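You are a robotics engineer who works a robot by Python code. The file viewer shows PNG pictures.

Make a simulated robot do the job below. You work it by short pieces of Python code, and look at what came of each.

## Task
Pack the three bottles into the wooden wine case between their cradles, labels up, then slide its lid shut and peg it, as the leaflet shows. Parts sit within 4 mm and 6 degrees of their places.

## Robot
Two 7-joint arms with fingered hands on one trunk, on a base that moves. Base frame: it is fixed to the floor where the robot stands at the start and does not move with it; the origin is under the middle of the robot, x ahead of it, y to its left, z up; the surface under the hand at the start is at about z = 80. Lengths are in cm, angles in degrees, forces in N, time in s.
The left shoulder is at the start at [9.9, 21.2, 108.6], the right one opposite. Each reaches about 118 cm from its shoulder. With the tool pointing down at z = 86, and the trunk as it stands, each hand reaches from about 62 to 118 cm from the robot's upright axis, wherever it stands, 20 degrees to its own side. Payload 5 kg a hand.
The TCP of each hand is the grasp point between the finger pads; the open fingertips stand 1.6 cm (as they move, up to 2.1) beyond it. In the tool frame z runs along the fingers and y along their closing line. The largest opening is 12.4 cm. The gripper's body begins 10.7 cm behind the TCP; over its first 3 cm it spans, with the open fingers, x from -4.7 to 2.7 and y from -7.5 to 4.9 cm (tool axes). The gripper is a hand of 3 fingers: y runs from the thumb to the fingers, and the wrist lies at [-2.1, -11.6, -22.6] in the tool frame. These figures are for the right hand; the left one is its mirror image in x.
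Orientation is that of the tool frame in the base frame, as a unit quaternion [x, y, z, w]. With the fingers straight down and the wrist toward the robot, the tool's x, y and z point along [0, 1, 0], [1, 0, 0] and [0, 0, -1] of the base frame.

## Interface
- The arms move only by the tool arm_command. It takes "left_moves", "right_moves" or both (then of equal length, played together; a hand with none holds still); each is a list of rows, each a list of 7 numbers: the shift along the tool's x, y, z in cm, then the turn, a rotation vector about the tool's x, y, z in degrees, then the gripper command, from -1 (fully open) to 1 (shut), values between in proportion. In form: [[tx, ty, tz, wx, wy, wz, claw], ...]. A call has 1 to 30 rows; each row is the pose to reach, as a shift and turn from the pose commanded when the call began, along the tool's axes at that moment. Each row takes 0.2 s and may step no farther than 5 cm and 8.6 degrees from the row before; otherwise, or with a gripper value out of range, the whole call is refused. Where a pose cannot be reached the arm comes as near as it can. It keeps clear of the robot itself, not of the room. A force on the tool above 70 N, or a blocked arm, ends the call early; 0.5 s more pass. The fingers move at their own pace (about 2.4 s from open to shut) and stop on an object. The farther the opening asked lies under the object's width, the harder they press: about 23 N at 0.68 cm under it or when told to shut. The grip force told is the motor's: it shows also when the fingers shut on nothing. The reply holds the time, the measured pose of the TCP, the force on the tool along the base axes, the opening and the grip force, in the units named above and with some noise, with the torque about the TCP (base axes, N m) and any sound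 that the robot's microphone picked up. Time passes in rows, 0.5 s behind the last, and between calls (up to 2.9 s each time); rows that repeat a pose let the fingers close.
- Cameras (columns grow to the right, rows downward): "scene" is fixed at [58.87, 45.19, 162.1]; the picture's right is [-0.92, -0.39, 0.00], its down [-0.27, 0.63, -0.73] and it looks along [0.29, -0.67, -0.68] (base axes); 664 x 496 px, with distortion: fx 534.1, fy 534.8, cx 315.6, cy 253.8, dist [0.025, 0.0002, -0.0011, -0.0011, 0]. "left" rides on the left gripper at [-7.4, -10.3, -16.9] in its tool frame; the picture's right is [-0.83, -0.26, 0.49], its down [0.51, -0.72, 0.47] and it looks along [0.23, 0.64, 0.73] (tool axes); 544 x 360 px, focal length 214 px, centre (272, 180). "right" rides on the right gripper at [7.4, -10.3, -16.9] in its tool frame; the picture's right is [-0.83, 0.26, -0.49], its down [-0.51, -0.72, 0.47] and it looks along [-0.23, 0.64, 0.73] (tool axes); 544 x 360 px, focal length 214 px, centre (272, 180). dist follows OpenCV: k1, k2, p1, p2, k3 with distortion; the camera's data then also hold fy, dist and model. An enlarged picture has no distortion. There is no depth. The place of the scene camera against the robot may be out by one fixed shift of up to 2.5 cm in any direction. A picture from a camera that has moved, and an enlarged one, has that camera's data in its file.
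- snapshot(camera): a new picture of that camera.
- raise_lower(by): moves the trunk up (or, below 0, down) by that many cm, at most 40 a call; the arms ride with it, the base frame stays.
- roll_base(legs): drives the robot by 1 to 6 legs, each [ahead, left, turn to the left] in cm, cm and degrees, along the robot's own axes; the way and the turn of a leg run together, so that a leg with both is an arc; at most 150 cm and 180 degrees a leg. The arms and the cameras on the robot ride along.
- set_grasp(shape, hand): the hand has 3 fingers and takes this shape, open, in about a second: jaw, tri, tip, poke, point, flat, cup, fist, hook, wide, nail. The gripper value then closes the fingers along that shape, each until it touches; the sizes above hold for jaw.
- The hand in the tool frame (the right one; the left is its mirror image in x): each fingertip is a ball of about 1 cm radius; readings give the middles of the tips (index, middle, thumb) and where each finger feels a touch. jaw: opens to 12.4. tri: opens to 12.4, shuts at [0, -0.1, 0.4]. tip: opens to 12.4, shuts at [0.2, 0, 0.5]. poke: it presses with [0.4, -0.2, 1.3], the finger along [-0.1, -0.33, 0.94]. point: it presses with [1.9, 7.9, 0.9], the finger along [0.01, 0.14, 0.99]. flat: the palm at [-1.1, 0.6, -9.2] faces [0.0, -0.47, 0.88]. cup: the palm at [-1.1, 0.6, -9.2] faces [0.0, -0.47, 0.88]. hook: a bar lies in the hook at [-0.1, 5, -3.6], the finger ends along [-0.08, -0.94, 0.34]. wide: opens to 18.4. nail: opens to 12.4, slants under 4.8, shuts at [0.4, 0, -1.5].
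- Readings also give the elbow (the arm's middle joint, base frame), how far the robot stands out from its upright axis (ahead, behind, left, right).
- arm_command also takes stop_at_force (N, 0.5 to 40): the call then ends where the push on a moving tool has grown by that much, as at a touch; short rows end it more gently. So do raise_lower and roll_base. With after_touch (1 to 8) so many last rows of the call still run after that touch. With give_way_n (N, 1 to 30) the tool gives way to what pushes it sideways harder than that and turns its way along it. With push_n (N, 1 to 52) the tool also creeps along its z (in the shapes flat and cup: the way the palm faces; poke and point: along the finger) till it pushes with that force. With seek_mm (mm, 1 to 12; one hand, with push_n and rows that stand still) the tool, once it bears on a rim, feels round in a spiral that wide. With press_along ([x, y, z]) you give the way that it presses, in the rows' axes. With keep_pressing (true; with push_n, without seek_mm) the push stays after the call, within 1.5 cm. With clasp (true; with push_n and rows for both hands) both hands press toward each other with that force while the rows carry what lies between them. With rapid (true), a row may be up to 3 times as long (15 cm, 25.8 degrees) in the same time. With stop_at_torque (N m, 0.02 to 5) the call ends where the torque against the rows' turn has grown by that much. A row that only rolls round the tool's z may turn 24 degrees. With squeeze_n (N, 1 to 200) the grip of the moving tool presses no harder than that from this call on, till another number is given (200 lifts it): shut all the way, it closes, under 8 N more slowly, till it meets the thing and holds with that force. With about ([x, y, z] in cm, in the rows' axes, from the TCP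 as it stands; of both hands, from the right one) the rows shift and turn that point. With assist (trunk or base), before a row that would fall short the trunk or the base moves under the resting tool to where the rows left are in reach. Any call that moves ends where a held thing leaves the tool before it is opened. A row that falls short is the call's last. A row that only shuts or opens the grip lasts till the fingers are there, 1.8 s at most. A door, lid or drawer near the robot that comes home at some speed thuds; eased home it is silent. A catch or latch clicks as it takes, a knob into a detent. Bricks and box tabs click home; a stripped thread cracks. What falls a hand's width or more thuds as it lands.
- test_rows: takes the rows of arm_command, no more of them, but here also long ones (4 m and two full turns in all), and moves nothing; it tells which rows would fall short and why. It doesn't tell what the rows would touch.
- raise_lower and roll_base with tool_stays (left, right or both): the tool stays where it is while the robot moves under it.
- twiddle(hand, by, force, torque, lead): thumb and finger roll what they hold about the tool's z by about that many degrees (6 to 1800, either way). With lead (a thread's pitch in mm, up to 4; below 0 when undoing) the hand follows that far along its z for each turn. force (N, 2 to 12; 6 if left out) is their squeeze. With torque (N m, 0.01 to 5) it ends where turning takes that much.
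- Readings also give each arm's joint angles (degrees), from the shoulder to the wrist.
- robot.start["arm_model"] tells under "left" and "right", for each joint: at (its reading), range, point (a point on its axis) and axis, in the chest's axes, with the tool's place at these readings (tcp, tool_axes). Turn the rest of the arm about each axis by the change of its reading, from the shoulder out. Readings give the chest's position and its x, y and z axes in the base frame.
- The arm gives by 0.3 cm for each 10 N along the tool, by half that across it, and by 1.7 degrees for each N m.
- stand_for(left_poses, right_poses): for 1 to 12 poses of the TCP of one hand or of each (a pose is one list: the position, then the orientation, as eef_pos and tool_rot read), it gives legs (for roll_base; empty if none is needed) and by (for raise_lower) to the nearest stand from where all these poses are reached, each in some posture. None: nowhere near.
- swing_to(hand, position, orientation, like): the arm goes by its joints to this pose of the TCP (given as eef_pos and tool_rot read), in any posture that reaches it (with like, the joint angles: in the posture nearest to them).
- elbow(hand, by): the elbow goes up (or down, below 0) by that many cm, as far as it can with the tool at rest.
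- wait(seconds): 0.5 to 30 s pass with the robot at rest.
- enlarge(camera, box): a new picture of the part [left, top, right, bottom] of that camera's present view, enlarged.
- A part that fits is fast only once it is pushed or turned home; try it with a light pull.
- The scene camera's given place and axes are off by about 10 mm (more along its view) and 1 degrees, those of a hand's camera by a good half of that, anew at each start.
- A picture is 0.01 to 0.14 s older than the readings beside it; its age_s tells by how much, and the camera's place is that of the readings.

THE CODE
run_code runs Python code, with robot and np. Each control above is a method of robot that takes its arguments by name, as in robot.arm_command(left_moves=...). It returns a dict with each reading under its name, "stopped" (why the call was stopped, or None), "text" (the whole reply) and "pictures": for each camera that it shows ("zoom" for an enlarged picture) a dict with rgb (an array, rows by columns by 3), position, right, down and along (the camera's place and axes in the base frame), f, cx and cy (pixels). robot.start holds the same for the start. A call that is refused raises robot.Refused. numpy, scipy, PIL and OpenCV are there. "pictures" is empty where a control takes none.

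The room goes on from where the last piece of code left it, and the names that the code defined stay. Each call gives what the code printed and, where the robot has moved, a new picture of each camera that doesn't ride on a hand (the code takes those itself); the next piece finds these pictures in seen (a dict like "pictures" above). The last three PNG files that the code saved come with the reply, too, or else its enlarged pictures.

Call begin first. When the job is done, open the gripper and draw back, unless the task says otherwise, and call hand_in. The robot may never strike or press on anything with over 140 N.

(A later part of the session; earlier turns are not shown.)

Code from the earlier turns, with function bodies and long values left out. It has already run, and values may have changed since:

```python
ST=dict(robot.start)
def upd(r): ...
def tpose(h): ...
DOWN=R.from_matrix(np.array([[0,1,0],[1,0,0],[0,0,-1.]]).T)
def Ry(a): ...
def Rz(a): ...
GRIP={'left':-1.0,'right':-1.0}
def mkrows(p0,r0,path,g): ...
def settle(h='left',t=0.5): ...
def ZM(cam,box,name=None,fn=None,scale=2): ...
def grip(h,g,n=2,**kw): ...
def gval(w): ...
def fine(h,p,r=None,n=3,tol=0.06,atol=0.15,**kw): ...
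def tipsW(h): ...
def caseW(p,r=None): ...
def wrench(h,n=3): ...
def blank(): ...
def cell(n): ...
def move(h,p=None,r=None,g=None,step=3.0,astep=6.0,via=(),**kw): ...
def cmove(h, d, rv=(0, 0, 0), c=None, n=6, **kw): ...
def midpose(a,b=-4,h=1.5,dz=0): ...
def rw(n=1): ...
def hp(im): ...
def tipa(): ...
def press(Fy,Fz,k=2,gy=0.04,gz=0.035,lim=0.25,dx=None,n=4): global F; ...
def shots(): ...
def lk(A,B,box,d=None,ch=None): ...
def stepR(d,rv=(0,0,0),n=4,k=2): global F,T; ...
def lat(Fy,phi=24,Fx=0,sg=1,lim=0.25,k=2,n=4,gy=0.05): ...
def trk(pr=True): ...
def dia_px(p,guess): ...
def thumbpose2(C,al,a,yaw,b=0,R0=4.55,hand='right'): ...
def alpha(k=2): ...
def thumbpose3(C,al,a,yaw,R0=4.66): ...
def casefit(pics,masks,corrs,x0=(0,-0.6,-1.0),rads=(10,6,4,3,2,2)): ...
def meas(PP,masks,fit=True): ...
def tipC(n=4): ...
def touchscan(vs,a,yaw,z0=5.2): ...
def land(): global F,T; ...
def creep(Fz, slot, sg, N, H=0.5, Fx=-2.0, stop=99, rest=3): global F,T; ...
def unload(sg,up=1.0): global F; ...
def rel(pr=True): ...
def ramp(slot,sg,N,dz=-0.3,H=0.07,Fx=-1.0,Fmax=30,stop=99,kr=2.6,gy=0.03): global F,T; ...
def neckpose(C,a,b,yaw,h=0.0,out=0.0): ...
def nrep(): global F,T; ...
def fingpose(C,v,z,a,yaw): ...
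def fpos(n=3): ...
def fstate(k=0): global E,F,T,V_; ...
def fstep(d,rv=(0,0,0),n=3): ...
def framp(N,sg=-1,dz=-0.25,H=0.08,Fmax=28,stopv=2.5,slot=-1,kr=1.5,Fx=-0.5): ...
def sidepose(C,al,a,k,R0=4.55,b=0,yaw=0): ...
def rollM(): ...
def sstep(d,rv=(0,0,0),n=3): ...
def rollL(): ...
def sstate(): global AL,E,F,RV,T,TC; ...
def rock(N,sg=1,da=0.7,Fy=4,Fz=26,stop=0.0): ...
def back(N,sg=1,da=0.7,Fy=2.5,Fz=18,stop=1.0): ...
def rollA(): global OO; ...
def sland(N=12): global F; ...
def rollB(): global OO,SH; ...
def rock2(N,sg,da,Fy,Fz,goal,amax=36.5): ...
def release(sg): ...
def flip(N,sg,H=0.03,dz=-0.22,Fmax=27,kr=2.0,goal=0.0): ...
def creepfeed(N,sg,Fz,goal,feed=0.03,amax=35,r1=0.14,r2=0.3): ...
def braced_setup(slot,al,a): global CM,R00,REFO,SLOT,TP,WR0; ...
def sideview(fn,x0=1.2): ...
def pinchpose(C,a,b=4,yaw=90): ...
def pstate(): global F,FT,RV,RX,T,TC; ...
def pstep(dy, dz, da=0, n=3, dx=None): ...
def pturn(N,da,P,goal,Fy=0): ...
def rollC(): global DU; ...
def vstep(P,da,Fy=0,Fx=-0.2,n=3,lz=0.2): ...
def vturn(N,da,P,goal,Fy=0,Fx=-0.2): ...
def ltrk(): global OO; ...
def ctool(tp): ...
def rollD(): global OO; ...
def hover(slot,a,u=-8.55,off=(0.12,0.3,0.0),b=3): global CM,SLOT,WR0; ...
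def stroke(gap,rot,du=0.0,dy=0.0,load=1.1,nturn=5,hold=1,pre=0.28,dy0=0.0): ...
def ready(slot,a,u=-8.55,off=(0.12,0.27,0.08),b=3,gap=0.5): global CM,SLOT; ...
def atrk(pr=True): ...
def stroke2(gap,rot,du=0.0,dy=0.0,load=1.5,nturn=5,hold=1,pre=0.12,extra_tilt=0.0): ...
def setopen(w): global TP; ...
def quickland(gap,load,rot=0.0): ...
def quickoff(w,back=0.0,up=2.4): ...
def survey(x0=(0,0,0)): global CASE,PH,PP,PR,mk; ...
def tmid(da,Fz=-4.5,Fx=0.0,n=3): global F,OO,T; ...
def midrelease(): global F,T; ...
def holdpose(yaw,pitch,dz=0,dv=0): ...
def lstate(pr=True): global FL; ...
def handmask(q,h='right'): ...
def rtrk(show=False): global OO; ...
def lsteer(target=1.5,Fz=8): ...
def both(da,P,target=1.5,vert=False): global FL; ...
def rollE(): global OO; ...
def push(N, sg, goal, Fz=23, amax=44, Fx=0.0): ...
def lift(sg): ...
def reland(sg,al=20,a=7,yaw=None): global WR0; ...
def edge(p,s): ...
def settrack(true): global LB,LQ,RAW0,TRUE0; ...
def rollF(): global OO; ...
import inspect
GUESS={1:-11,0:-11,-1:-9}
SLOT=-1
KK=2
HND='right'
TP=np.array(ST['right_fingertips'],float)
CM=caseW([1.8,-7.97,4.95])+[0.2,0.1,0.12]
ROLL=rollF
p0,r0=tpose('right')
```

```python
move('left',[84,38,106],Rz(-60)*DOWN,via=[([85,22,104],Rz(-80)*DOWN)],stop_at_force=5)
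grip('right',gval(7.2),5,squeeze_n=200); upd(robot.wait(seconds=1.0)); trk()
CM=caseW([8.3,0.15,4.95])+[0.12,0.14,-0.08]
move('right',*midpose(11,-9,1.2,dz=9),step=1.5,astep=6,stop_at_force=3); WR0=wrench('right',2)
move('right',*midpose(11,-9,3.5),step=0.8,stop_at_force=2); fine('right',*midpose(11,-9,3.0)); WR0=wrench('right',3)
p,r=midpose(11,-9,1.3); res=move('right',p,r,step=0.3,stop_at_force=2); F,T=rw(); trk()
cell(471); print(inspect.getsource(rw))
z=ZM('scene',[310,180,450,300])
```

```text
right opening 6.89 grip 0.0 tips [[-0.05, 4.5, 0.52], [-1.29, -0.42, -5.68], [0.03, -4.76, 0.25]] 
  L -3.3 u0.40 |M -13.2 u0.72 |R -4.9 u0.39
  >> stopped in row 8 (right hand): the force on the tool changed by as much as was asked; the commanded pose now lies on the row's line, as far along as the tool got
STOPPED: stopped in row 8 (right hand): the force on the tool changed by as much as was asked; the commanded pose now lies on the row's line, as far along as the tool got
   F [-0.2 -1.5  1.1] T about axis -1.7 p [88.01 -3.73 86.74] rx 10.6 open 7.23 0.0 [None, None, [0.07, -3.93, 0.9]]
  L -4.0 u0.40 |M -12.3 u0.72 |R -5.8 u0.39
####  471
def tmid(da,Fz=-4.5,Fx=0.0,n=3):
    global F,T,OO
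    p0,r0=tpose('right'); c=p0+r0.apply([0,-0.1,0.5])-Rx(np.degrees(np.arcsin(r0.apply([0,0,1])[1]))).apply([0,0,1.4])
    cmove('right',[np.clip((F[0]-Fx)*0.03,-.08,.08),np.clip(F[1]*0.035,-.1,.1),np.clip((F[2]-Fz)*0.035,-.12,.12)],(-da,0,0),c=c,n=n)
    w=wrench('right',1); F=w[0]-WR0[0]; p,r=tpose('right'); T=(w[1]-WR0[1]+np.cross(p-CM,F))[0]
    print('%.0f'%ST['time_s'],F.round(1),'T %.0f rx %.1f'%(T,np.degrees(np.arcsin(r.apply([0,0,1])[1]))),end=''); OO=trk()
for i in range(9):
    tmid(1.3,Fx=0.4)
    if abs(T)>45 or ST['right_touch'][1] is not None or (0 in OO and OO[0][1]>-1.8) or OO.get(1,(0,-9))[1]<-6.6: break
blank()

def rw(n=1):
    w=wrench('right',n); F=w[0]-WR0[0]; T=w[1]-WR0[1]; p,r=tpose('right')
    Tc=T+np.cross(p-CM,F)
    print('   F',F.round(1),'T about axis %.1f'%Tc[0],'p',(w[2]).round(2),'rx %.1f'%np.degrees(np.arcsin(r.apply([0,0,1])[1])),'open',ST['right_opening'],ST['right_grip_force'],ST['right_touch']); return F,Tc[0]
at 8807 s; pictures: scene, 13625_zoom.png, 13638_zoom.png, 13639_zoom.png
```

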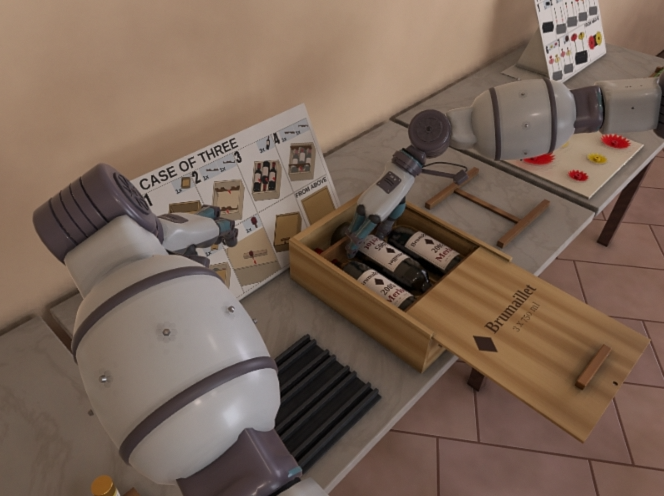

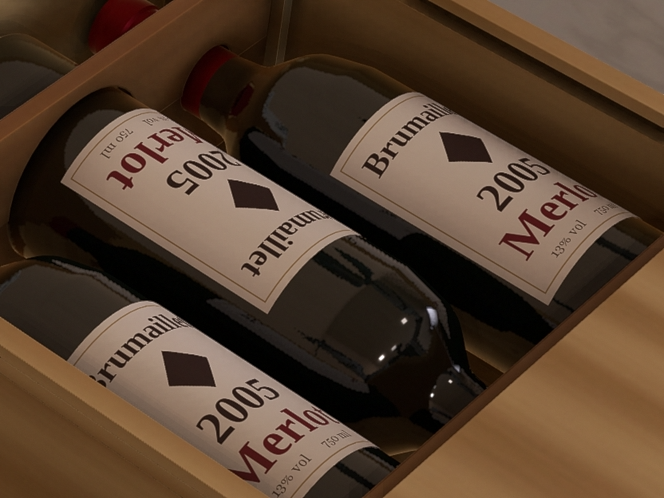

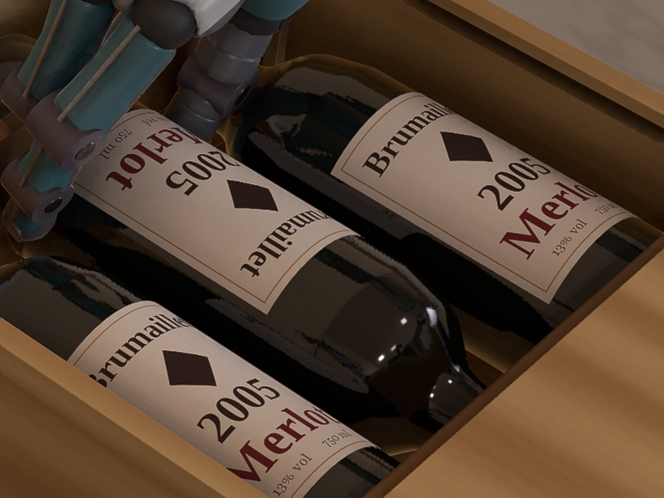

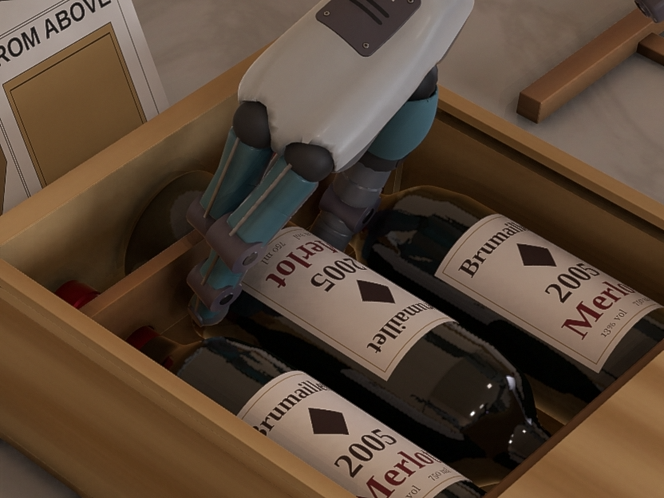

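```python
cmove('right',[0,-0.14,-0.12],n=2); F,T=rw()
grip('right',gval(6.0),3,squeeze_n=6); F,T=rw()
cmove('right',np.clip(F*[0.04,0.05,0.03],-.2,.2),n=2); F,T=rw()
grip('right',1,4,squeeze_n=30); F,T=rw()
cmove('right',np.clip(F*[0.04,0.05,0.03],-.2,.2)+[0,0,0.22],n=3); F,T=rw(); trk(); blank()
```

```text
F [-0.3 -0.5  0.6] T about axis -3.2 p [88.11 -3.94 86.61] rx 10.6 open 7.16 0.0 [None, None, [0.01, -3.66, 0.88]]
right opening 6.37 grip 6.1 tips [[-0.01, 4.03, 0.45], [-1.27, -0.46, -6.76], [-0.02, -4.48, 0.44]] 
   F [ 0.4 -0.9  1.3] T about axis 0.3 p [88.12 -3.96 86.63] rx 10.6 open 6.37 6.4 [[-0.04, 3.33, 0.59], None, [0.05, -3.69, 0.84]]
   F [1.3 0.3 1. ] T about axis 1.2 p [87.99 -4.01 86.6 ] rx 10.7 open 6.37 6.0 [[0.04, 3.34, 0.57], None, [-0.05, -3.56, 0.7]]
right opening 5.97 grip 23.0 tips [[-0.02, 3.94, 0.44], [-1.25, -0.32, -7.08], [0.03, -4.17, 0.4]] 
   F [ 0.2 -0.6  0.6] T about axis -0.1 p [87.97 -4.03 86.61] rx 10.5 open 5.97 22.4 [[0.02, 3.27, 0.65], None, [0.01, -3.49, 0.7]]
   F [-0.7  0.  -4.8] T about axis 0.8 p [88.03 -4.13 86.73] rx 10.5 open 5.89 23.0 [[-0.01, 3.34, 0.58], None, [0.02, -3.6, 0.7]]
  L -6.4 u0.40 |M -13.7 u0.72 |R -9.8 u0.39
at 8816 s; pictures: scene, z.png
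```

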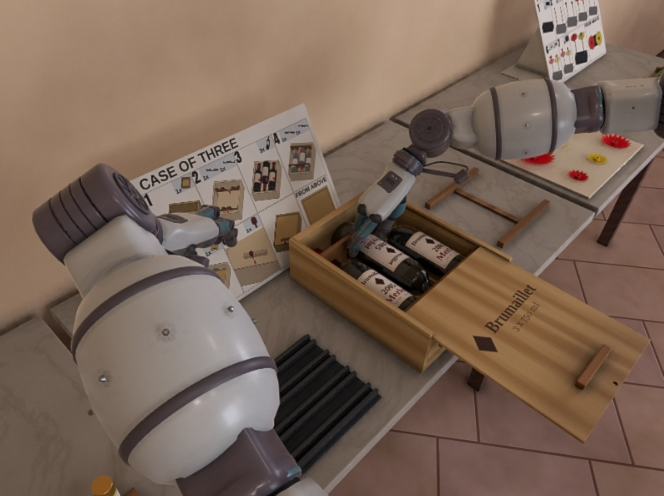

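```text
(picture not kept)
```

```python
for i in range(9):
    u=OO[0][0] if i and 0 in OO else 0.72
    tmid(1.3,Fx=2.0 if u>0.42 else 0.0)
    if abs(T)>45 or ST['right_touch'][1] is not None or (0 in OO and OO[0][1]>-3.8): break
blank()
```

```text
8818 [ 0.8 -0.3 -1.9] T 0 rx 9.8  L -6.4 u0.40 |M -13.1 u0.70 |R -9.8 u0.38
8819 [ 1.3 -0.6 -3.9] T 9 rx 8.7  L -6.4 u0.40 |M -11.4 u0.68 |R -9.8 u0.38
8821 [ 2.6  0.9 -3. ] T 9 rx 7.1  L -6.5 u0.40 |M -11.1 u0.63 |R -9.9 u0.37
8822 [-0.5  0.9 -2.8] T 9 rx 6.0  L -6.5 u0.40 |M -10.0 u0.65 |R -9.9 u0.37
8824 [ 1.5 -0.1 -3.9] T 13 rx 4.4  L -6.5 u0.40 |M -8.4 u0.62 |R -9.9 u0.37
8825 [ 1.3 -1.1 -2.3] T 13 rx 3.4  L -6.5 u0.39 |M -7.5 u0.61 |R -9.8 u0.37
8827 [ 3.   1.1 -3.9] T 15 rx 2.5  L -6.6 u0.39 |M -7.3 u0.57 |R -9.9 u0.37
8828 [ 1.5  1.4 -3.8] T 13 rx 1.1  L -6.6 u0.39 |M -6.6 u0.57 |R -10.0 u0.37
8830 [ 1.8 -0.2 -1.9] T 15 rx -0.3  L -6.6 u0.39 |M -5.1 u0.55 |R -9.9 u0.37
at 8830 s; pictures: scene, z.png
```

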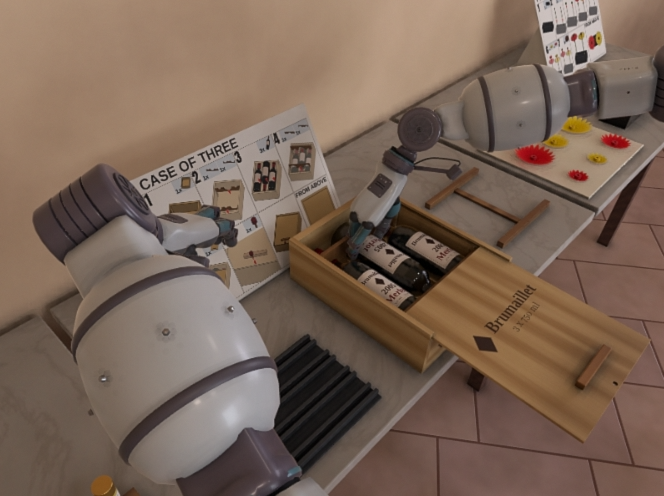

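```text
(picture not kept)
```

```python
for i in range(5):
    tmid(0.6 if OO[0][1]<-3.3 else 0.0,Fx=3.0 if OO[0][0]>0.44 else 0.0)
    if abs(T)>45 or ST['right_touch'][1] is not None or (OO[0][1]>-3.3 and OO[0][0]<0.45): break
print(ST['right_touch'],ST['right_opening']); blank()
```

```text
8831 [ 1.1 -0.9 -4.2] T 13 rx -1.0  L -6.6 u0.39 |M -4.4 u0.53 |R -9.9 u0.37
8833 [ 2.3  0.4 -4.4] T 5 rx -1.8  L -6.6 u0.39 |M -4.0 u0.47 |R -10.0 u0.37
8834 [ 1.1  0.2 -4.2] T 1 rx -2.3  L -6.6 u0.39 |M -3.0 u0.45 |R -10.0 u0.37
8836 [ 1.5 -0.  -6.3] T 6 rx -2.3  L -6.6 u0.39 |M -3.3 u0.40 |R -10.0 u0.37
8837 [ 1.6 -0.7 -2.2] T 6 rx -3.1  L -6.5 u0.39 |M -2.3 u0.39 |R -10.0 u0.37
[[-0.03, 3.26, 0.67], None, [0.01, -3.33, 0.67]] 5.57
at 8837 s; pictures: scene, z.png
```

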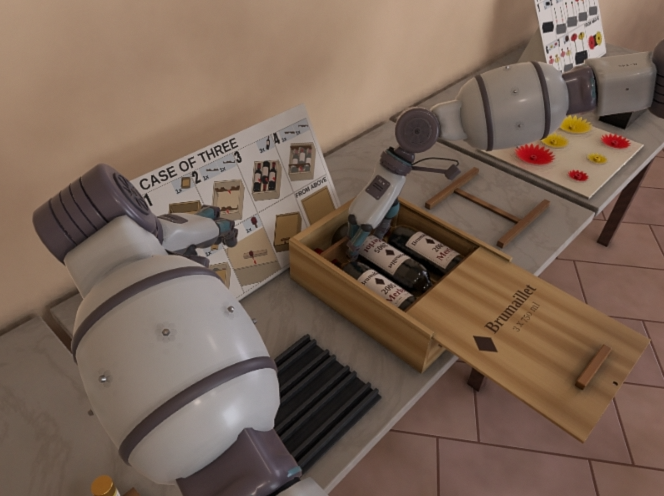

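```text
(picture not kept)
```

```python
for i in range(3):
    tmid(np.clip(-T*0.06,-.4,.4)-(0.3 if OO[0][1]>-2.8 else 0),Fz=0.3)
    if abs(F[2])<1 and abs(T)<3.5: break
grip('right',gval(7.6),3,squeeze_n=200); trk(); print(ST['right_touch'])
for i in range(2): upd(robot.wait(seconds=2.5)); trk()
blank()
```

```text
8839 [ 0.3 -0.7  0.4] T 1 rx -2.6  L -6.8 u0.39 |M -3.2 u0.39 |R -10.2 u0.37
right opening 7.71 grip 0.0 tips [[0.06, 4.78, 0.52], [-1.27, -0.46, -5.69], [-0.03, -4.95, 0.42]] 
  L -7.1 u0.39 |M -7.4 u0.40 |R -10.4 u0.37
None
  L -7.1 u0.39 |M -7.3 u0.40 |R -10.4 u0.37
  L -7.1 u0.39 |M -7.4 u0.39 |R -10.4 u0.37
at 8846 s; pictures: scene, z.png
```

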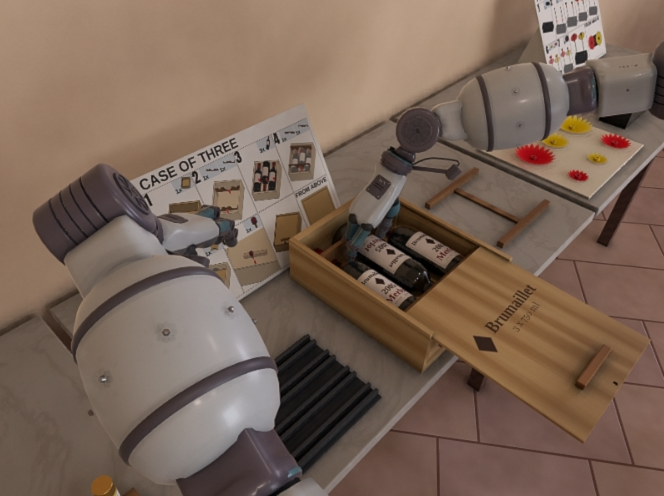

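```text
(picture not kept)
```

```python
p0,r0=tpose('right'); move('right',p0+[-0.3,0.1,2.5],r0,step=0.6,stop_at_force=1.5); move('right',p0+[-1,0,9],r0,step=1.5,stop_at_force=2); trk()
def flipR(al=21):
    global GUESS,SLOT,ROLL,KK,HND,TP,CM,WR0
    move('right',[80,-16,104],Rz(90)*DOWN,stop_at_force=4)
    upd(robot.set_grasp(shape='jaw',hand='right')); GRIP['right']=-1; grip('right',-1,4,squeeze_n=200); upd(robot.wait(seconds=1.0))
    move('right',[81,-14,105],Rz(-90)*DOWN,via=[([80,-16,104],Rz(45)*DOWN),([80,-16,104],Rz(0)*DOWN),([80,-16,104],Rz(-45)*DOWN)],astep=8,stop_at_force=5)
    SLOT=-1; ROLL=rollE; KK=2; HND='right'
    rollE(); TP=np.array(ST['right_fingertips'],float); print()
    CM=caseW([1.8,-7.97,4.95])+[0.2,0.1,0.12]
    p,r=sidepose(CM,al,7,2,R0=4.55,yaw=-90)
    move('right',p+[0,0,10],r,step=2,astep=6,stop_at_force=4); move('right',p+[0,0,1.2],r,step=1,stop_at_force=2); fine('right',p+[0,0,0.4],r); WR0=wrench('right',2)
    sland(); push(16,-1,0,Fx=-0.3,amax=42,Fz=23); lift(-1)
GUESS={1:-7,0:-7,-1:-10}
flipR(); blank()
```

```text
L -7.1 u0.39 |M -7.3 u0.39 |R -10.4 u0.37
right opening 11.83 grip 0.0 tips [[0.74, 7.12, 0.36], [-1.59, 7.09, 0.41], [0.12, -7.12, 0.19]] 
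[L u0.10 -5.1 | M u0.10 -5.3 | R u0.08 -8.4] 
[L u0.10 -5.6 | M u0.11 -5.6 | R u0.07 -8.7] 8882 [0.3 1.1 0.8] T -3 E [1.82 4.39] al 22 rx 7.3 op 14.41  c(al 26 r 3.84 d[0.2 0.9]) ROLL -8.72
[L u0.10 -5.7 | M u0.11 -6.0 | R u0.08 -7.7] 8884 [-0.   0.7  5.8] T 7 E [1.62 4.17] al 21 rx 7.1 op 14.20  c(al 22 r 3.67 d[0.4 0.7]) ROLL -7.67
[L u0.10 -5.8 | M u0.12 -6.3 | R u0.10 -4.6] 8887 [-2.   0.9 10.7] T 9 E [1.8  4.03] al 24 rx 7.3 op 14.12  c(al 26 r 3.66 d[0.3 0.7]) ROLL -4.56
[L u0.10 -5.8 | M u0.11 -6.3 | R u0.09 -4.0] 8890 [-0.7 -0.  14.5] T 24 E [1.85 3.98] al 25 rx 7.2 op 14.16  c(al 28 r 3.68 d[0.2 0.7]) ROLL -4.02
[L u0.10 -5.8 | M u0.11 -6.3 | R u0.09 -3.8] 8892 [-0.1 -0.3 19.8] T 36 E [1.98 4.  ] al 26 rx 6.9 op 14.32  c(al 28 r 3.74 d[0.3 0.7]) ROLL -3.78
[L u0.10 -5.8 | M u0.11 -6.3 | R u0.10 -3.4] 8896 [-0.4 -0.6 21.7] T 36 E [1.87 4.09] al 25 rx 7.0 op 14.29  c(al 27 r 3.69 d[0.3 0.8]) ROLL -3.37
[L u0.10 -5.8 | M u0.11 -6.3 | R u0.10 -2.9] 8898 [-1.  -1.7 23. ] T 49 E [2.01 4.02] al 27 rx 7.1 op 14.29  c(al 29 r 3.66 d[0.3 0.8]) ROLL -2.89
[L u0.10 -5.8 | M u0.12 -6.3 | R u0.11 -2.7] 8901 [-2.5 -0.5 22. ] T 46 E [1.96 3.97] al 26 rx 6.9 op 14.21  c(al 29 r 3.65 d[0.3 0.7]) ROLL -2.68
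[L u0.09 -6.9 | M u0.11 -7.2 | R u0.12 7.0] 8904 [ 2.3  3.3 13.6] T 22 E [2.43 3.36] al 36 rx 5.7 op 14.30  c(al 39 r 3.69 d[0.2 0.5]) ROLL 7.05
[L u0.10 -6.8 | M u0.12 -7.1 | R u0.13 6.8]
at 8908 s; pictures: scene, z.png
```

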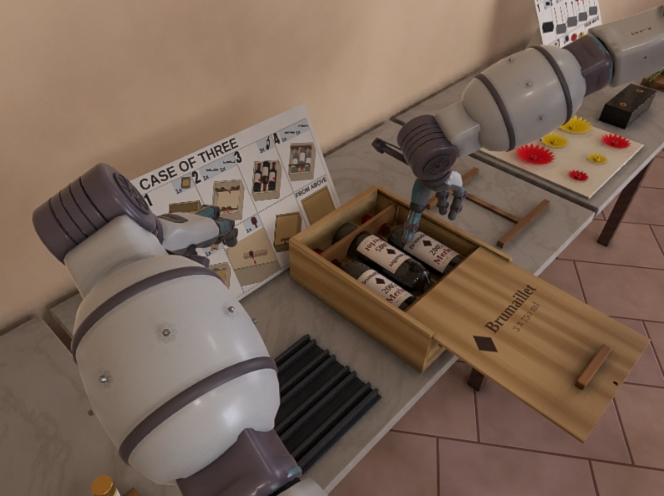

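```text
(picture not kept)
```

```python
p0,r0=tpose('right'); move('right',p0+[0,-0.3,11],r0,step=2,stop_at_force=4)
move('right',[84,-14,103],Rz(90)*DOWN,via=[([80,-16,104],Rz(-45)*DOWN),([80,-16,104],Rz(0)*DOWN),([80,-16,104],Rz(45)*DOWN)],astep=8,stop_at_force=5)
upd(robot.set_grasp(shape='tip',hand='right')); GRIP['right']=-1; grip('right',-1,3); upd(robot.wait(seconds=1.0))
grip('right',gval(7.6),5,squeeze_n=200); upd(robot.wait(seconds=1.0)); trk()
CM=caseW([8.3,0.15,4.95])+[0.12,-0.13,-0.08]
move('right',*midpose(8,-9,1.2,dz=9),step=1.5,astep=6,stop_at_force=3); WR0=wrench('right',2)
move('right',*midpose(8,-9,3.5),step=0.8,stop_at_force=2); fine('right',*midpose(8,-9,3.0)); WR0=wrench('right',3)
p,r=midpose(8,-9,1.3); res=move('right',p,r,step=0.3,stop_at_force=2); F,T=rw(); trk(); blank()
```

```text
right opening 11.16 grip 0.2 tips [[0.1, 7.12, 0.25], [-1.32, -0.42, -5.65], [0.07, -7.26, 0.22]] 
right opening 7.49 grip 0.0 tips [[0.0, 4.68, 0.52], [-1.32, -0.42, -5.65], [0.04, -4.89, 0.32]] 
  L -8.8 u0.39 |M -9.1 u0.41 |R 4.8 u0.42
   F [ 0.2  0.3 -0. ] T about axis 0.7 p [88.01 -4.25 86.62] rx 8.1 open 7.49 0.0 None
  L -8.8 u0.39 |M -9.1 u0.41 |R 4.8 u0.42
at 8944 s; pictures: scene, z.png
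```

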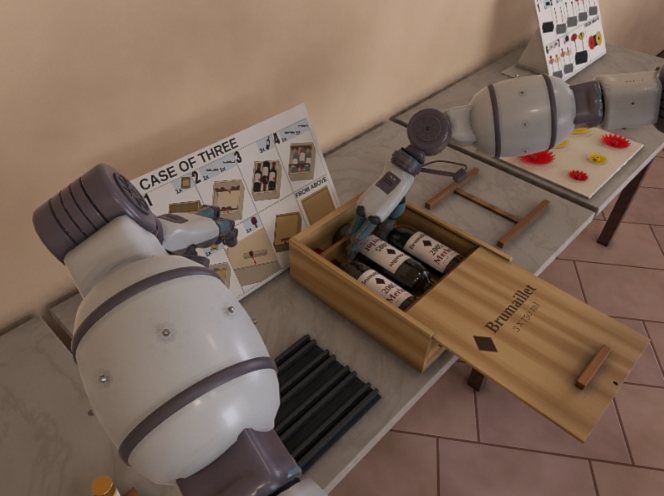

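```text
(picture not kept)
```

```python
cmove('right',[0,0.18,0],n=2); F,T=rw()
grip('right',1,5,squeeze_n=30); F,T=rw(); trk()
cmove('right',np.clip(F*[0.04,0.05,0.03],-.2,.2)+[0,0,0.22],n=3); F,T=rw(); OO=trk()
for i in range(9):
    tmid(min(1.3,max(0.5,-2.3-OO[0][1])),Fx=0.0)
    if abs(T)>45 or ST['right_touch'][1] is not None or (0 in OO and OO[0][1]>-2.6): break
blank()
```

```text
F [-0.3  0.1  0.2] T about axis 1.0 p [88.06 -3.87 86.73] rx 8.1 open 7.49 0.1 None
right opening 6.05 grip 23.2 tips [[0.03, 3.94, 0.54], [-1.21, -0.33, -7.04], [-0.09, -4.26, 0.43]] 
   F [ 0.2 -1.2  2.4] T about axis -0.3 p [88.07 -3.88 86.76] rx 7.9 open 6.05 22.8 [[0.02, 3.28, 0.55], None, [-0.08, -3.7, 0.6]]
  L -9.0 u0.39 |M -9.2 u0.41 |R 5.0 u0.42
   F [-0.2 -0.2 -4.2] T about axis -2.5 p [88.07 -3.98 86.79] rx 7.8 open 6.01 23.3 [[-0.09, 3.33, 0.64], None, [0.05, -3.57, 0.71]]
  L -9.1 u0.39 |M -9.7 u0.41 |R 5.0 u0.42
8951 [ 1.  -0.1 -3. ] T -2 rx 6.8  L -9.1 u0.39 |M -10.1 u0.40 |R 5.0 u0.42
8952 [-0.   1.6 -1.8] T 7 rx 5.5  L -9.1 u0.39 |M -9.1 u0.40 |R 5.0 u0.42
8954 [ 1.2  1.  -3.4] T 1 rx 4.2  L -9.1 u0.38 |M -8.3 u0.39 |R 5.0 u0.41
8956 [-0.5  0.8 -2.4] T 5 rx 2.7  L -9.1 u0.39 |M -6.3 u0.40 |R 5.0 u0.42
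8957 [ 0.9 -0.1 -4.4] T 2 rx 1.6  L -9.2 u0.38 |M -5.2 u0.38 |R 5.1 u0.41
8958 [-0.7  0.4 -4.5] T -1 rx 0.2  L -9.2 u0.39 |M -5.1 u0.40 |R 5.1 u0.42
8960 [ 1.1  0.3 -2.2] T -3 rx -0.9  L -9.2 u0.39 |M -3.6 u0.37 |R 5.1 u0.41
8961 [-1.4 -0.5 -5.2] T 4 rx -2.2  L -9.3 u0.39 |M -2.2 u0.39 |R 5.2 u0.42
at 8961 s; pictures: scene, z.png
```

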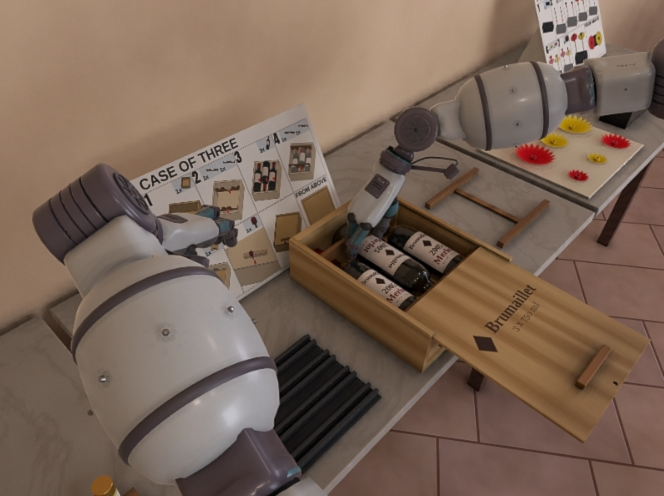

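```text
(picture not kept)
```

```python
for i in range(3):
    tmid(np.clip(-T*0.06,-.3,.3),Fz=0.3)
    if abs(F[2])<1.3 and abs(T)<3.5: break
grip('right',gval(7.6),3,squeeze_n=200); trk(); print(ST['right_touch'])
upd(robot.wait(seconds=2.5)); trk()
blank()
```

```text
8963 [-0.5 -0.4 -0.7] T 1 rx -2.2  L -9.5 u0.39 |M -2.2 u0.42 |R 5.3 u0.42
right opening 7.69 grip 0.1 tips [[0.01, 4.79, 0.44], [-1.36, -0.36, -5.72], [-0.02, -4.91, 0.46]] 
  L -9.5 u0.39 |M -6.1 u0.44 |R 5.4 u0.41
None
  L -9.5 u0.39 |M -6.1 u0.44 |R 5.4 u0.41
at 8967 s; pictures: scene, z.png
```

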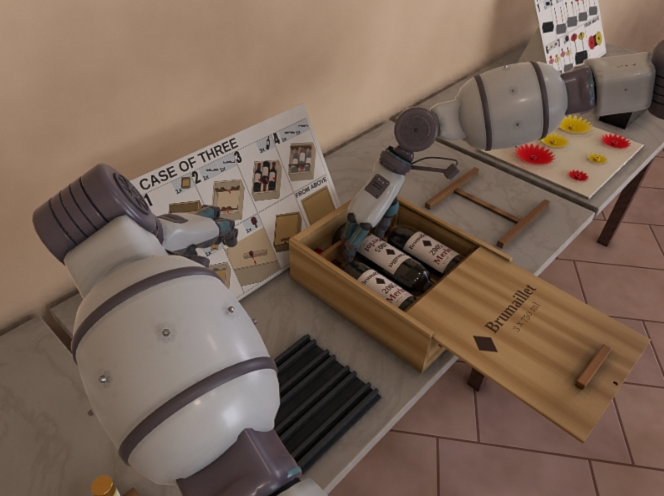

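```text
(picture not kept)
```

```python
p0,r0=tpose('right'); move('right',p0+[-0.3,0.1,2.5],r0,step=0.6,stop_at_force=1.5); move('right',p0+[-1,0,9],r0,step=1.5,stop_at_force=2); trk()
move('right',[86,-18,101],Rz(90)*DOWN,stop_at_force=4); setopen(5.1)
move('left',[86,10,101],Rz(-90)*DOWN,via=[([85,22,104],Rz(-80)*DOWN)],stop_at_force=5); settle()
o=survey(); print(o); blank()
```

```text
L -9.5 u0.39 |M -6.1 u0.43 |R 5.4 u0.41
right opening 6.06 grip 0.0 tips [[0.01, 4.04, 0.47], [-1.36, -0.36, -5.72], [0.0, -4.08, 0.41]] 
right opening 5.16 grip 0.1 tips [[0.05, 3.55, 0.54], [-1.36, -0.36, -5.72], [-0.02, -3.56, 0.27]] 
[ 0.07 -0.03  0.07  0.   -0.01 -0.06 -0.01 -0.01 -0.01  0.    0.04 -0.    0.07 -0.01  0.11] [397, 401] med 0.15
[79.68 -3.99 79.9 ] [0.   0.   0.35]
  dia 1 [[0.08, -7.42, 2.33], [0.06, -8.8, 2.26]]
  slot  1 du 0.13 | dv body -0.02 neck -0.22 | dz body -0.09 neck 0.04 | roll -5.7 [55, 78] med 0.27
  dia 0 [[0.11, -3.07, 2.29], [0.08, -4.29, 2.27]]
  slot  0 du 0.08 | dv body 0.14 neck 0.33 | dz body 0.03 neck 0.02 | roll -6.7 [60, 79] med 0.26
  dia -1 [[0.15, 7.55, 2.17], [0.11, 6.02, 2.35]]
  slot -1 du 0.17 | dv body 0.22 neck 0.00 | dz body -0.11 neck -0.05 | roll 4.0 [78, 55] med 0.37
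{1: array([ 0.13, -0.02, -0.22, -0.09,  0.04, -5.73]), 0: array([ 0.08,  0.14,  0.33,  0.03,  0.02, -6.71]), -1: array([ 0.17,  0.22,  0.  , -0.11, -0.05,  3.97])}
at 8996 s; pictures: scene, z.png
```

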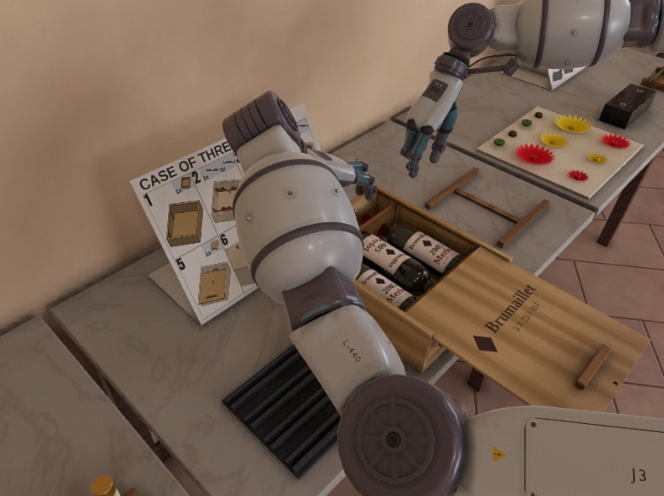

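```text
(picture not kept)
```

```python
settrack({1:(0.07,-6.55),0:(0.10,-2.1),-1:(0.13,8.35)}); ROLL=rollF
move('right',[74,-14,99],Rz(90)*DOWN,step=2,stop_at_force=4); setopen(5.1)
ready(-1,-25,u=-8.6,off=(0.12,0.25,0.08),gap=0.7); print((tipsW('right')-CM).round(2)[[0,2]]); atrk(); print()
stroke(0.7,8.0,du=-0.15,dy=-0.2,load=1.35,nturn=5); upd(robot.wait(seconds=2.0)); atrk(); blank()
```

```text
{1: (np.float64(0.2506221719456718), np.float64(-3.327757231272706)), 0: (np.float64(0.2713411161731596), np.float64(1.0974140422112153)), -1: (np.float64(0.31252921413961054), np.float64(11.370581357293698))}
right opening 5.9 grip 0.0 tips [[0.03, 4.06, 0.55], [-1.36, -0.36, -5.72], [-0.05, -4.09, 0.29]] 
right opening 5.08 grip 0.0 tips [[0.01, 3.62, 0.49], [-1.31, -0.57, -5.71], [0.08, -3.61, 0.31]] 
[[ 0.1   4.38  1.57]
 [ 0.03 -2.1   4.78]]
[L u0.06 -5.6 | M u0.09 -1.1 | R u0.12 9.3] 
None None 5.24
[L u0.05 -7.0 | M u0.07 -1.4 | R u0.07 1.4] 
[L u0.06 -7.1 | M u0.07 -1.7 | R u0.08 1.0]
at 9020 s; pictures: scene, z.png
```

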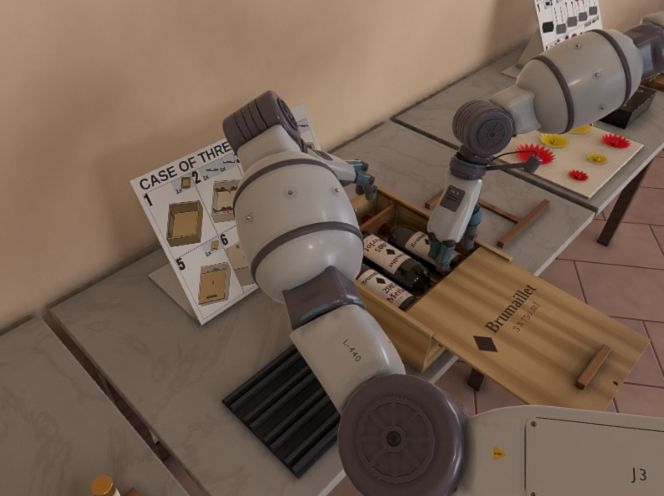

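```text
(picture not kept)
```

```python
p0,r0=tpose('right'); move('right',p0+[0.2,0.3,7],r0,step=1.2,stop_at_force=3)
setopen(5.0); ready(1,25.5,u=-8.55,off=(0.12,0.25,0.08),gap=0.85); print((tipsW('right')-CM).round(2)[[0,2]]); atrk(); print()
stroke(0.85,-9.5,du=0.0,dy=0.2,load=1.5,nturn=6); upd(robot.wait(seconds=2.0)); atrk(); blank()
```

```text
right opening 5.85 grip 0.0 tips [[0.02, 3.86, 0.49], [-1.27, -0.35, -5.65], [0.03, -4.06, 0.28]] 
right opening 4.69 grip 0.1 tips [[-0.03, 3.41, 0.47], [-1.27, -0.35, -5.65], [0.0, -3.57, 0.4]] 
[[-0.03  1.96  4.87]
 [-0.05 -4.36  1.92]]
[L u0.05 -7.6 | M u0.08 -2.0 | R u0.08 0.3] 
None None 5.04
[L u0.06 -2.1 | M u0.07 -1.4 | R u0.08 1.1] 
[L u0.07 -2.3 | M u0.08 -1.6 | R u0.08 0.8]
at 9045 s; pictures: scene, z.png
```

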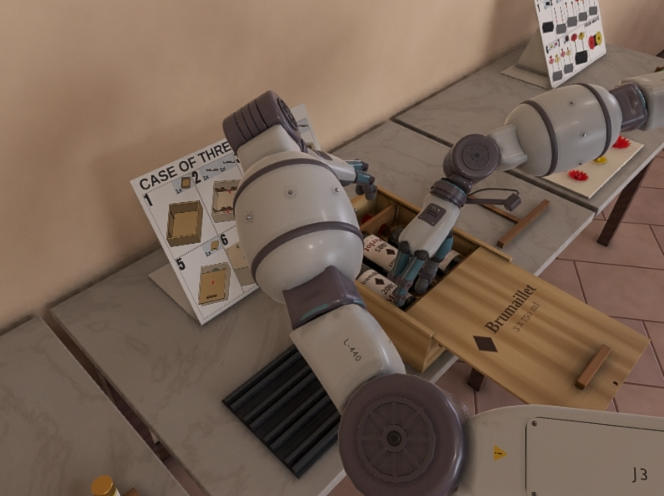

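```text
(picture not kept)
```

```python
setopen(5.0); ready(1,25.5,u=-8.55,off=(0.12,0.25,0.08),gap=0.85); print((tipsW('right')-CM).round(2)[[0,2]]); atrk(); print()
stroke(0.85,-3.0,du=0.0,dy=0.12,load=1.45,nturn=4); upd(robot.wait(seconds=2.0)); atrk(); print()
p0,r0=tpose('right'); move('right',p0+[0.2,-0.3,7],r0,step=1.2,stop_at_force=3)
move('right',[86,-18,101],Rz(90)*DOWN,stop_at_force=4); settle(); o=survey(); atrk(); print(); blank()
```

```text
right opening 5.79 grip 0.1 tips [[0.01, 4.0, 0.51], [-1.25, -0.44, -5.62], [0.02, -4.02, 0.33]] 
right opening 4.82 grip 0.1 tips [[-0.01, 3.54, 0.5], [-1.32, -0.44, -5.68], [0.02, -3.65, 0.42]] 
[[ 0.13  2.21  4.67]
 [ 0.1  -4.3   1.62]]
[L u0.07 -2.9 | M u0.08 -1.9 | R u0.08 0.2] 
None None 4.98
[L u0.08 -1.1 | M u0.08 -1.6 | R u0.08 0.5] 
[L u0.09 -1.3 | M u0.08 -1.9 | R u0.08 0.1] 
[ 0.04  0.01 -0.01  0.02  0.07 -0.05 -0.02 -0.01 -0.   -0.05  0.08 -0.02  0.06 -0.    0.07] [402, 403] med 0.15
[79.72 -3.98 79.9 ] [0.   0.   0.34]
  dia 1 [[0.12, -2.85, 2.32], [0.08, -4.14, 2.25]]
  slot  1 du 0.16 | dv body -0.02 neck -0.25 | dz body -0.07 neck 0.04 | roll -1.1 [56, 76] med 0.24
  dia 0 [[0.13, -4.18, 2.31], [0.08, -5.25, 2.26]]
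  slot  0 du 0.08 | dv body 0.14 neck 0.33 | dz body 0.02 neck 0.02 | roll -7.7 [61, 79] med 0.27
  dia -1 [[0.13, -2.73, 2.23], [0.07, -4.08, 2.32]]
  slot -1 du 0.17 | dv body -0.05 neck 0.22 | dz body -0.20 neck 0.08 | roll -4.9 [73, 65] med 0.37
[L u0.05 -1.5 | M u0.05 -2.1 | R u0.05 -0.2]
at 9073 s; pictures: scene, z.png
```

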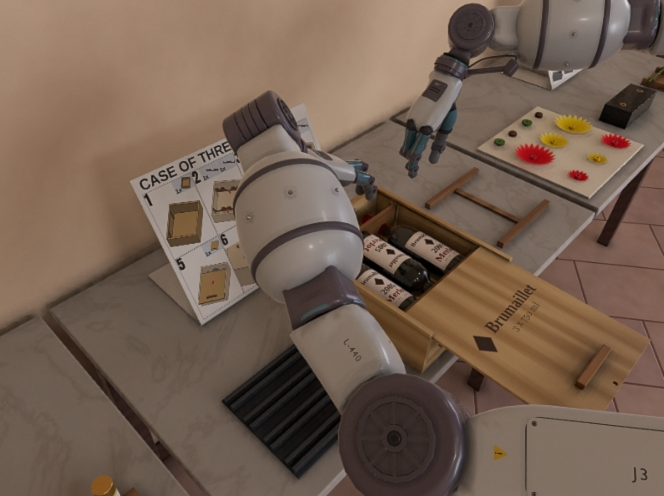

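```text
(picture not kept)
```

```python
move('left',[84,38,106],Rz(-60)*DOWN,via=[([85,22,104],Rz(-80)*DOWN)],stop_at_force=5)
move('right',[80,-16,104],Rz(90)*DOWN,stop_at_force=4)
upd(robot.set_grasp(shape='jaw',hand='right')); GRIP['right']=-1; grip('right',-1,4,squeeze_n=200); upd(robot.wait(seconds=1.0))
move('right',[81,-14,105],Rz(-90)*DOWN,via=[([80,-16,104],Rz(45)*DOWN),([80,-16,104],Rz(0)*DOWN),([80,-16,104],Rz(-45)*DOWN)],astep=8,stop_at_force=5)
SLOT=-1; ROLL=rollE; KK=2; HND='right'; GUESS={1:-5,0:-7,-1:-5}
rollE(); TP=np.array(ST['right_fingertips'],float); print()
CM=caseW([1.8,-7.97,4.95])+[0.2,0.0,0.12]
p,r=sidepose(CM,19,7,2,R0=4.55,yaw=-90)
move('right',p+[0,0,10],r,step=2,astep=6,stop_at_force=4); move('right',p+[0,0,1.3],r,step=1,stop_at_force=2); fine('right',p+[0,0,0.7],r); WR0=wrench('right',2); sstate()
cmove('right',[0,0.03,-0.85],n=3); sstate(); blank()
```

```text
right opening 11.76 grip 0.0 tips [[0.84, 6.61, 0.48], [-1.51, 7.24, 0.48], [-0.05, -7.33, 0.29]] 
[L u0.03 -2.4 | M u0.04 -4.7 | R u-0.03 -2.6] 
[L u0.03 -2.4 | M u0.04 -4.7 | R u-0.03 -2.6] 9115 [0.4 0.1 0. ] T 4 E [1.62 4.9 ] al 18 rx 7.2 op 14.27  ROLL -2.63
[L u0.03 -3.5 | M u0.03 -5.1 | R u-0.03 -1.4] 9118 [0.2 0.2 3.5] T 4 E [1.49 4.21] al 19 rx 7.0 op 14.21  c(al 20 r 3.56 d[0.4 0.8]) ROLL -1.44
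at 9119 s; pictures: scene, z.png
```

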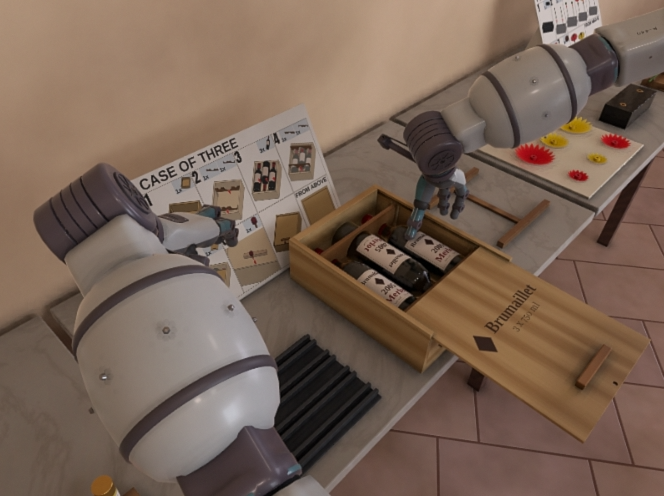

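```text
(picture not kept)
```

```python
for i in range(3):
    sstep([0,0.1,-0.25],(-0.4,0,0),n=2)
    if RV>0.6: break
d=F[2]*0.06; cmove('right',[0,0.15,d+1.2],n=2); upd(robot.wait(seconds=1.0)); ROLL(); blank()
```

```text
[L u0.02 -6.1 | M u0.04 -5.7 | R u-0.06 7.4] 9122 [0.  0.2 2.8] T 8 E [1.54 4.04] al 21 rx 7.0 op 14.27  c(al 22 r 3.58 d[0.3 0.7]) ROLL 7.42
[L u0.01 -6.1 | M u0.04 -5.7 | R u-0.06 7.4]
at 9124 s; pictures: scene, z.png
```

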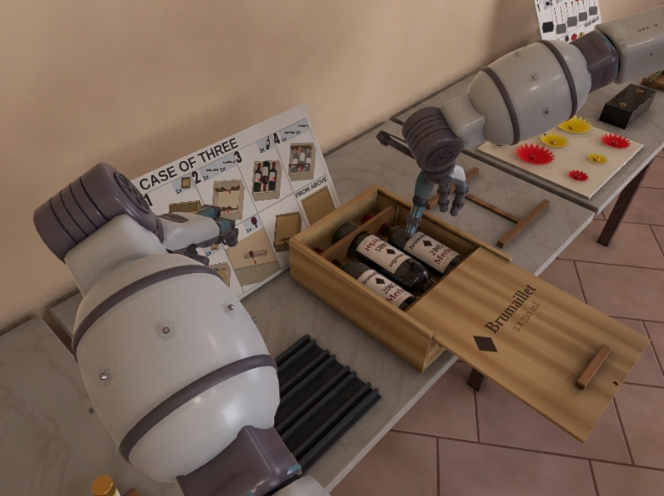

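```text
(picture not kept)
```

```python
p0,r0=tpose('right'); move('right',p0+[0,-0.3,11],r0,step=2,stop_at_force=4)
move('right',[86,-18,101],Rz(90)*DOWN,via=[([80,-16,104],Rz(-45)*DOWN),([80,-16,104],Rz(0)*DOWN),([80,-16,104],Rz(45)*DOWN)],astep=8,stop_at_force=5)
upd(robot.set_grasp(shape='tip',hand='right')); GRIP['right']=-1; grip('right',-1,3); upd(robot.wait(seconds=1.0)); setopen(5.1)
move('left',[86,10,101],Rz(-90)*DOWN,via=[([85,22,104],Rz(-80)*DOWN)],stop_at_force=5); settle()
o=survey(); blank()
```

```text
right opening 11.68 grip 0.1 tips [[0.01, 6.97, 0.39], [-1.3, -0.56, -5.7], [-0.03, -7.29, 0.26]] 
right opening 6.09 grip 0.1 tips [[0.04, 3.99, 0.51], [-1.33, -0.38, -5.69], [-0.01, -4.18, 0.34]] 
right opening 5.19 grip 0.1 tips [[0.02, 3.47, 0.48], [-1.33, -0.38, -5.69], [-0.03, -3.62, 0.29]] 
[-0.03  0.07 -0.01 -0.01  0.07 -0.04 -0.06 -0.04  0.01 -0.09  0.08  0.02 -0.02 -0.05  0.04] [387, 397] med 0.14
[79.69 -3.9  79.9 ] [0.   0.   0.32]
  dia 1 [[0.1, -6.6, 2.3], [0.08, -7.96, 2.26]]
  slot  1 du 0.15 | dv body -0.02 neck -0.20 | dz body -0.08 neck 0.02 | roll -5.1 [56, 76] med 0.28
  dia 0 [[0.12, -5.07, 2.3], [0.09, -6.33, 2.26]]
  slot  0 du 0.08 | dv body 0.14 neck 0.32 | dz body 0.02 neck 0.02 | roll -8.6 [60, 80] med 0.22
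  dia -1 [[0.08, 7.05, 2.18], [0.05, 5.57, 2.33]]
  slot -1 du 0.11 | dv body 0.21 neck 0.04 | dz body -0.11 neck -0.03 | roll 3.3 [78, 55] med 0.35
at 9160 s; pictures: scene, z.png
```

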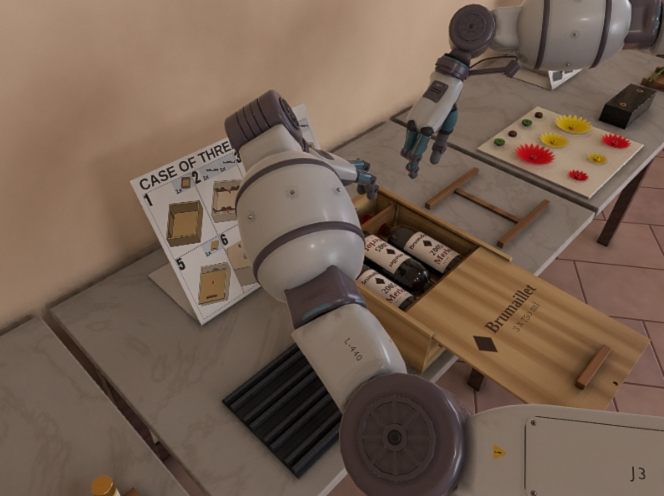

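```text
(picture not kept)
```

```python
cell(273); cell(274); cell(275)
for yaw,pitch in ((90,0),(90,10),(90,20),(120,0),(150,0),(180,0),(60,0),(0,0),(0,15)):
    r=Ry(pitch)*Rz(yaw)*DOWN
    print(yaw,pitch,r.apply([0,0,1]).round(2),end=': ')
    res=robot.test_rows(right_moves=mkrows(*tpose('right'),[(np.array([60,-10,101.]),Rz(90)*DOWN),(np.array([41.2,-4,98.]),r),(np.array([41.2,-4,91.5]),r)],GRIP['right']))
    print(res['text'][:300].replace('\n',' '))
```

```text
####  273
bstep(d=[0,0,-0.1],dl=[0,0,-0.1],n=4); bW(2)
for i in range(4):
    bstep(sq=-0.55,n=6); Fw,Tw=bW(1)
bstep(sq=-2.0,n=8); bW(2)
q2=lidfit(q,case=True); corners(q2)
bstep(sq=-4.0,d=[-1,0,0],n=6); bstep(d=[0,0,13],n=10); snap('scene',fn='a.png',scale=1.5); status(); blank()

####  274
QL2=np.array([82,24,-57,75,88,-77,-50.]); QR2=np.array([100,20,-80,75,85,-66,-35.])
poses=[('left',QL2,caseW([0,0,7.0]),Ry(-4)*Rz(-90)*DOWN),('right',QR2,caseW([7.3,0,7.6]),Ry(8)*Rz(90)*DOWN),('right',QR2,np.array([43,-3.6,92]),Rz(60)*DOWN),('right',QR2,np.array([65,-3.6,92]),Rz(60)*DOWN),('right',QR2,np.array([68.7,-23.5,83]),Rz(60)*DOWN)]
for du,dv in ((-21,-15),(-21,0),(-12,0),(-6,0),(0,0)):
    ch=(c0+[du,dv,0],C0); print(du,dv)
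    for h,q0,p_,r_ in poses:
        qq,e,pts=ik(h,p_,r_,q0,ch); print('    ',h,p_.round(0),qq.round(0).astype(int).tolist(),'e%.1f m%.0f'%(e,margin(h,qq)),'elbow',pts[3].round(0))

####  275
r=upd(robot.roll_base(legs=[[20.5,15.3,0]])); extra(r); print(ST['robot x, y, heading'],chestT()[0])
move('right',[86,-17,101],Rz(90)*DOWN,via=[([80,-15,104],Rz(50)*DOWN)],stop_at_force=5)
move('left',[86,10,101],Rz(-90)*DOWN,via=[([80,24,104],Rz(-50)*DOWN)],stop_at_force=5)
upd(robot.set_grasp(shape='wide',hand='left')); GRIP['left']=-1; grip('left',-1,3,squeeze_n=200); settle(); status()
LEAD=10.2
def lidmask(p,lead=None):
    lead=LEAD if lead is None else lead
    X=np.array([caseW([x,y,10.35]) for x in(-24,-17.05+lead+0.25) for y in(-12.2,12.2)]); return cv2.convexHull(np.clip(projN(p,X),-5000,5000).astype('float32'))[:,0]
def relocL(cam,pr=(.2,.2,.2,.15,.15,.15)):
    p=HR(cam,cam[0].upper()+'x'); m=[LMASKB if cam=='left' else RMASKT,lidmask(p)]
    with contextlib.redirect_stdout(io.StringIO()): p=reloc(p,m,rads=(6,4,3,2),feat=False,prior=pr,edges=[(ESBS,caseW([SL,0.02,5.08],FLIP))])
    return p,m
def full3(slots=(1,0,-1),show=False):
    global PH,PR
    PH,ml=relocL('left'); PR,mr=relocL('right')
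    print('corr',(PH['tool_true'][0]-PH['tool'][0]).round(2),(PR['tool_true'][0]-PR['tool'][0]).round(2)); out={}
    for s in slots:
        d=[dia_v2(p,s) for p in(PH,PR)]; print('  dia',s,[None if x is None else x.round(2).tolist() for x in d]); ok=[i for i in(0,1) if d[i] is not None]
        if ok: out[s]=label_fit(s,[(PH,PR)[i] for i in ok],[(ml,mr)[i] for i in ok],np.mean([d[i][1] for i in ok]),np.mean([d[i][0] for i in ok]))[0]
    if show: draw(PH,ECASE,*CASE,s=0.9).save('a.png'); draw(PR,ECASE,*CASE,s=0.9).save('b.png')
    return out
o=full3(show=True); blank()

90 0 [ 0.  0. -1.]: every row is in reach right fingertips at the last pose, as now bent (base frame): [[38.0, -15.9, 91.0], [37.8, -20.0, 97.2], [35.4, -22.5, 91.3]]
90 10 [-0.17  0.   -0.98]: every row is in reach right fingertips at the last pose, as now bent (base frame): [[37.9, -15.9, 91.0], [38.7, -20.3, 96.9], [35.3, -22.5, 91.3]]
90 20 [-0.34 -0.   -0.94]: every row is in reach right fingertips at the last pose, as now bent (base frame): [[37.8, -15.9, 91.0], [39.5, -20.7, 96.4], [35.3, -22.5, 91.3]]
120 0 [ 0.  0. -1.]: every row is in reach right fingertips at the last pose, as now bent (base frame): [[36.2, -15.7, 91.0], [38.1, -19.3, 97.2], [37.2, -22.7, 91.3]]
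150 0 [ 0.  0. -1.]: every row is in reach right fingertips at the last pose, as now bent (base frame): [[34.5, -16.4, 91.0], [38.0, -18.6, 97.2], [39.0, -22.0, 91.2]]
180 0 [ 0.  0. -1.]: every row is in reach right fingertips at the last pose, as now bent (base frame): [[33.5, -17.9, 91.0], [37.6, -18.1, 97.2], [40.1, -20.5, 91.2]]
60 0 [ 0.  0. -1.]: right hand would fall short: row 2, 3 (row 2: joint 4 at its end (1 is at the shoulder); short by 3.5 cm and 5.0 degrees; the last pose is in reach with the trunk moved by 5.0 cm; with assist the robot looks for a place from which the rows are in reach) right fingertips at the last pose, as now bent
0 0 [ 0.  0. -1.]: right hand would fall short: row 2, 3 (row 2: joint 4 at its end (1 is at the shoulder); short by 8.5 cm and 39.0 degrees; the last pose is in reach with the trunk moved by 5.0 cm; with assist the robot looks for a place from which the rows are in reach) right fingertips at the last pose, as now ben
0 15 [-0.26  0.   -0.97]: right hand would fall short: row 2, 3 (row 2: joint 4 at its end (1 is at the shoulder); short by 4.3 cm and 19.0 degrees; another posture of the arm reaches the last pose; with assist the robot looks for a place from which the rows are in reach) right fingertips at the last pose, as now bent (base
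at 9160 s; pictures: scene
```

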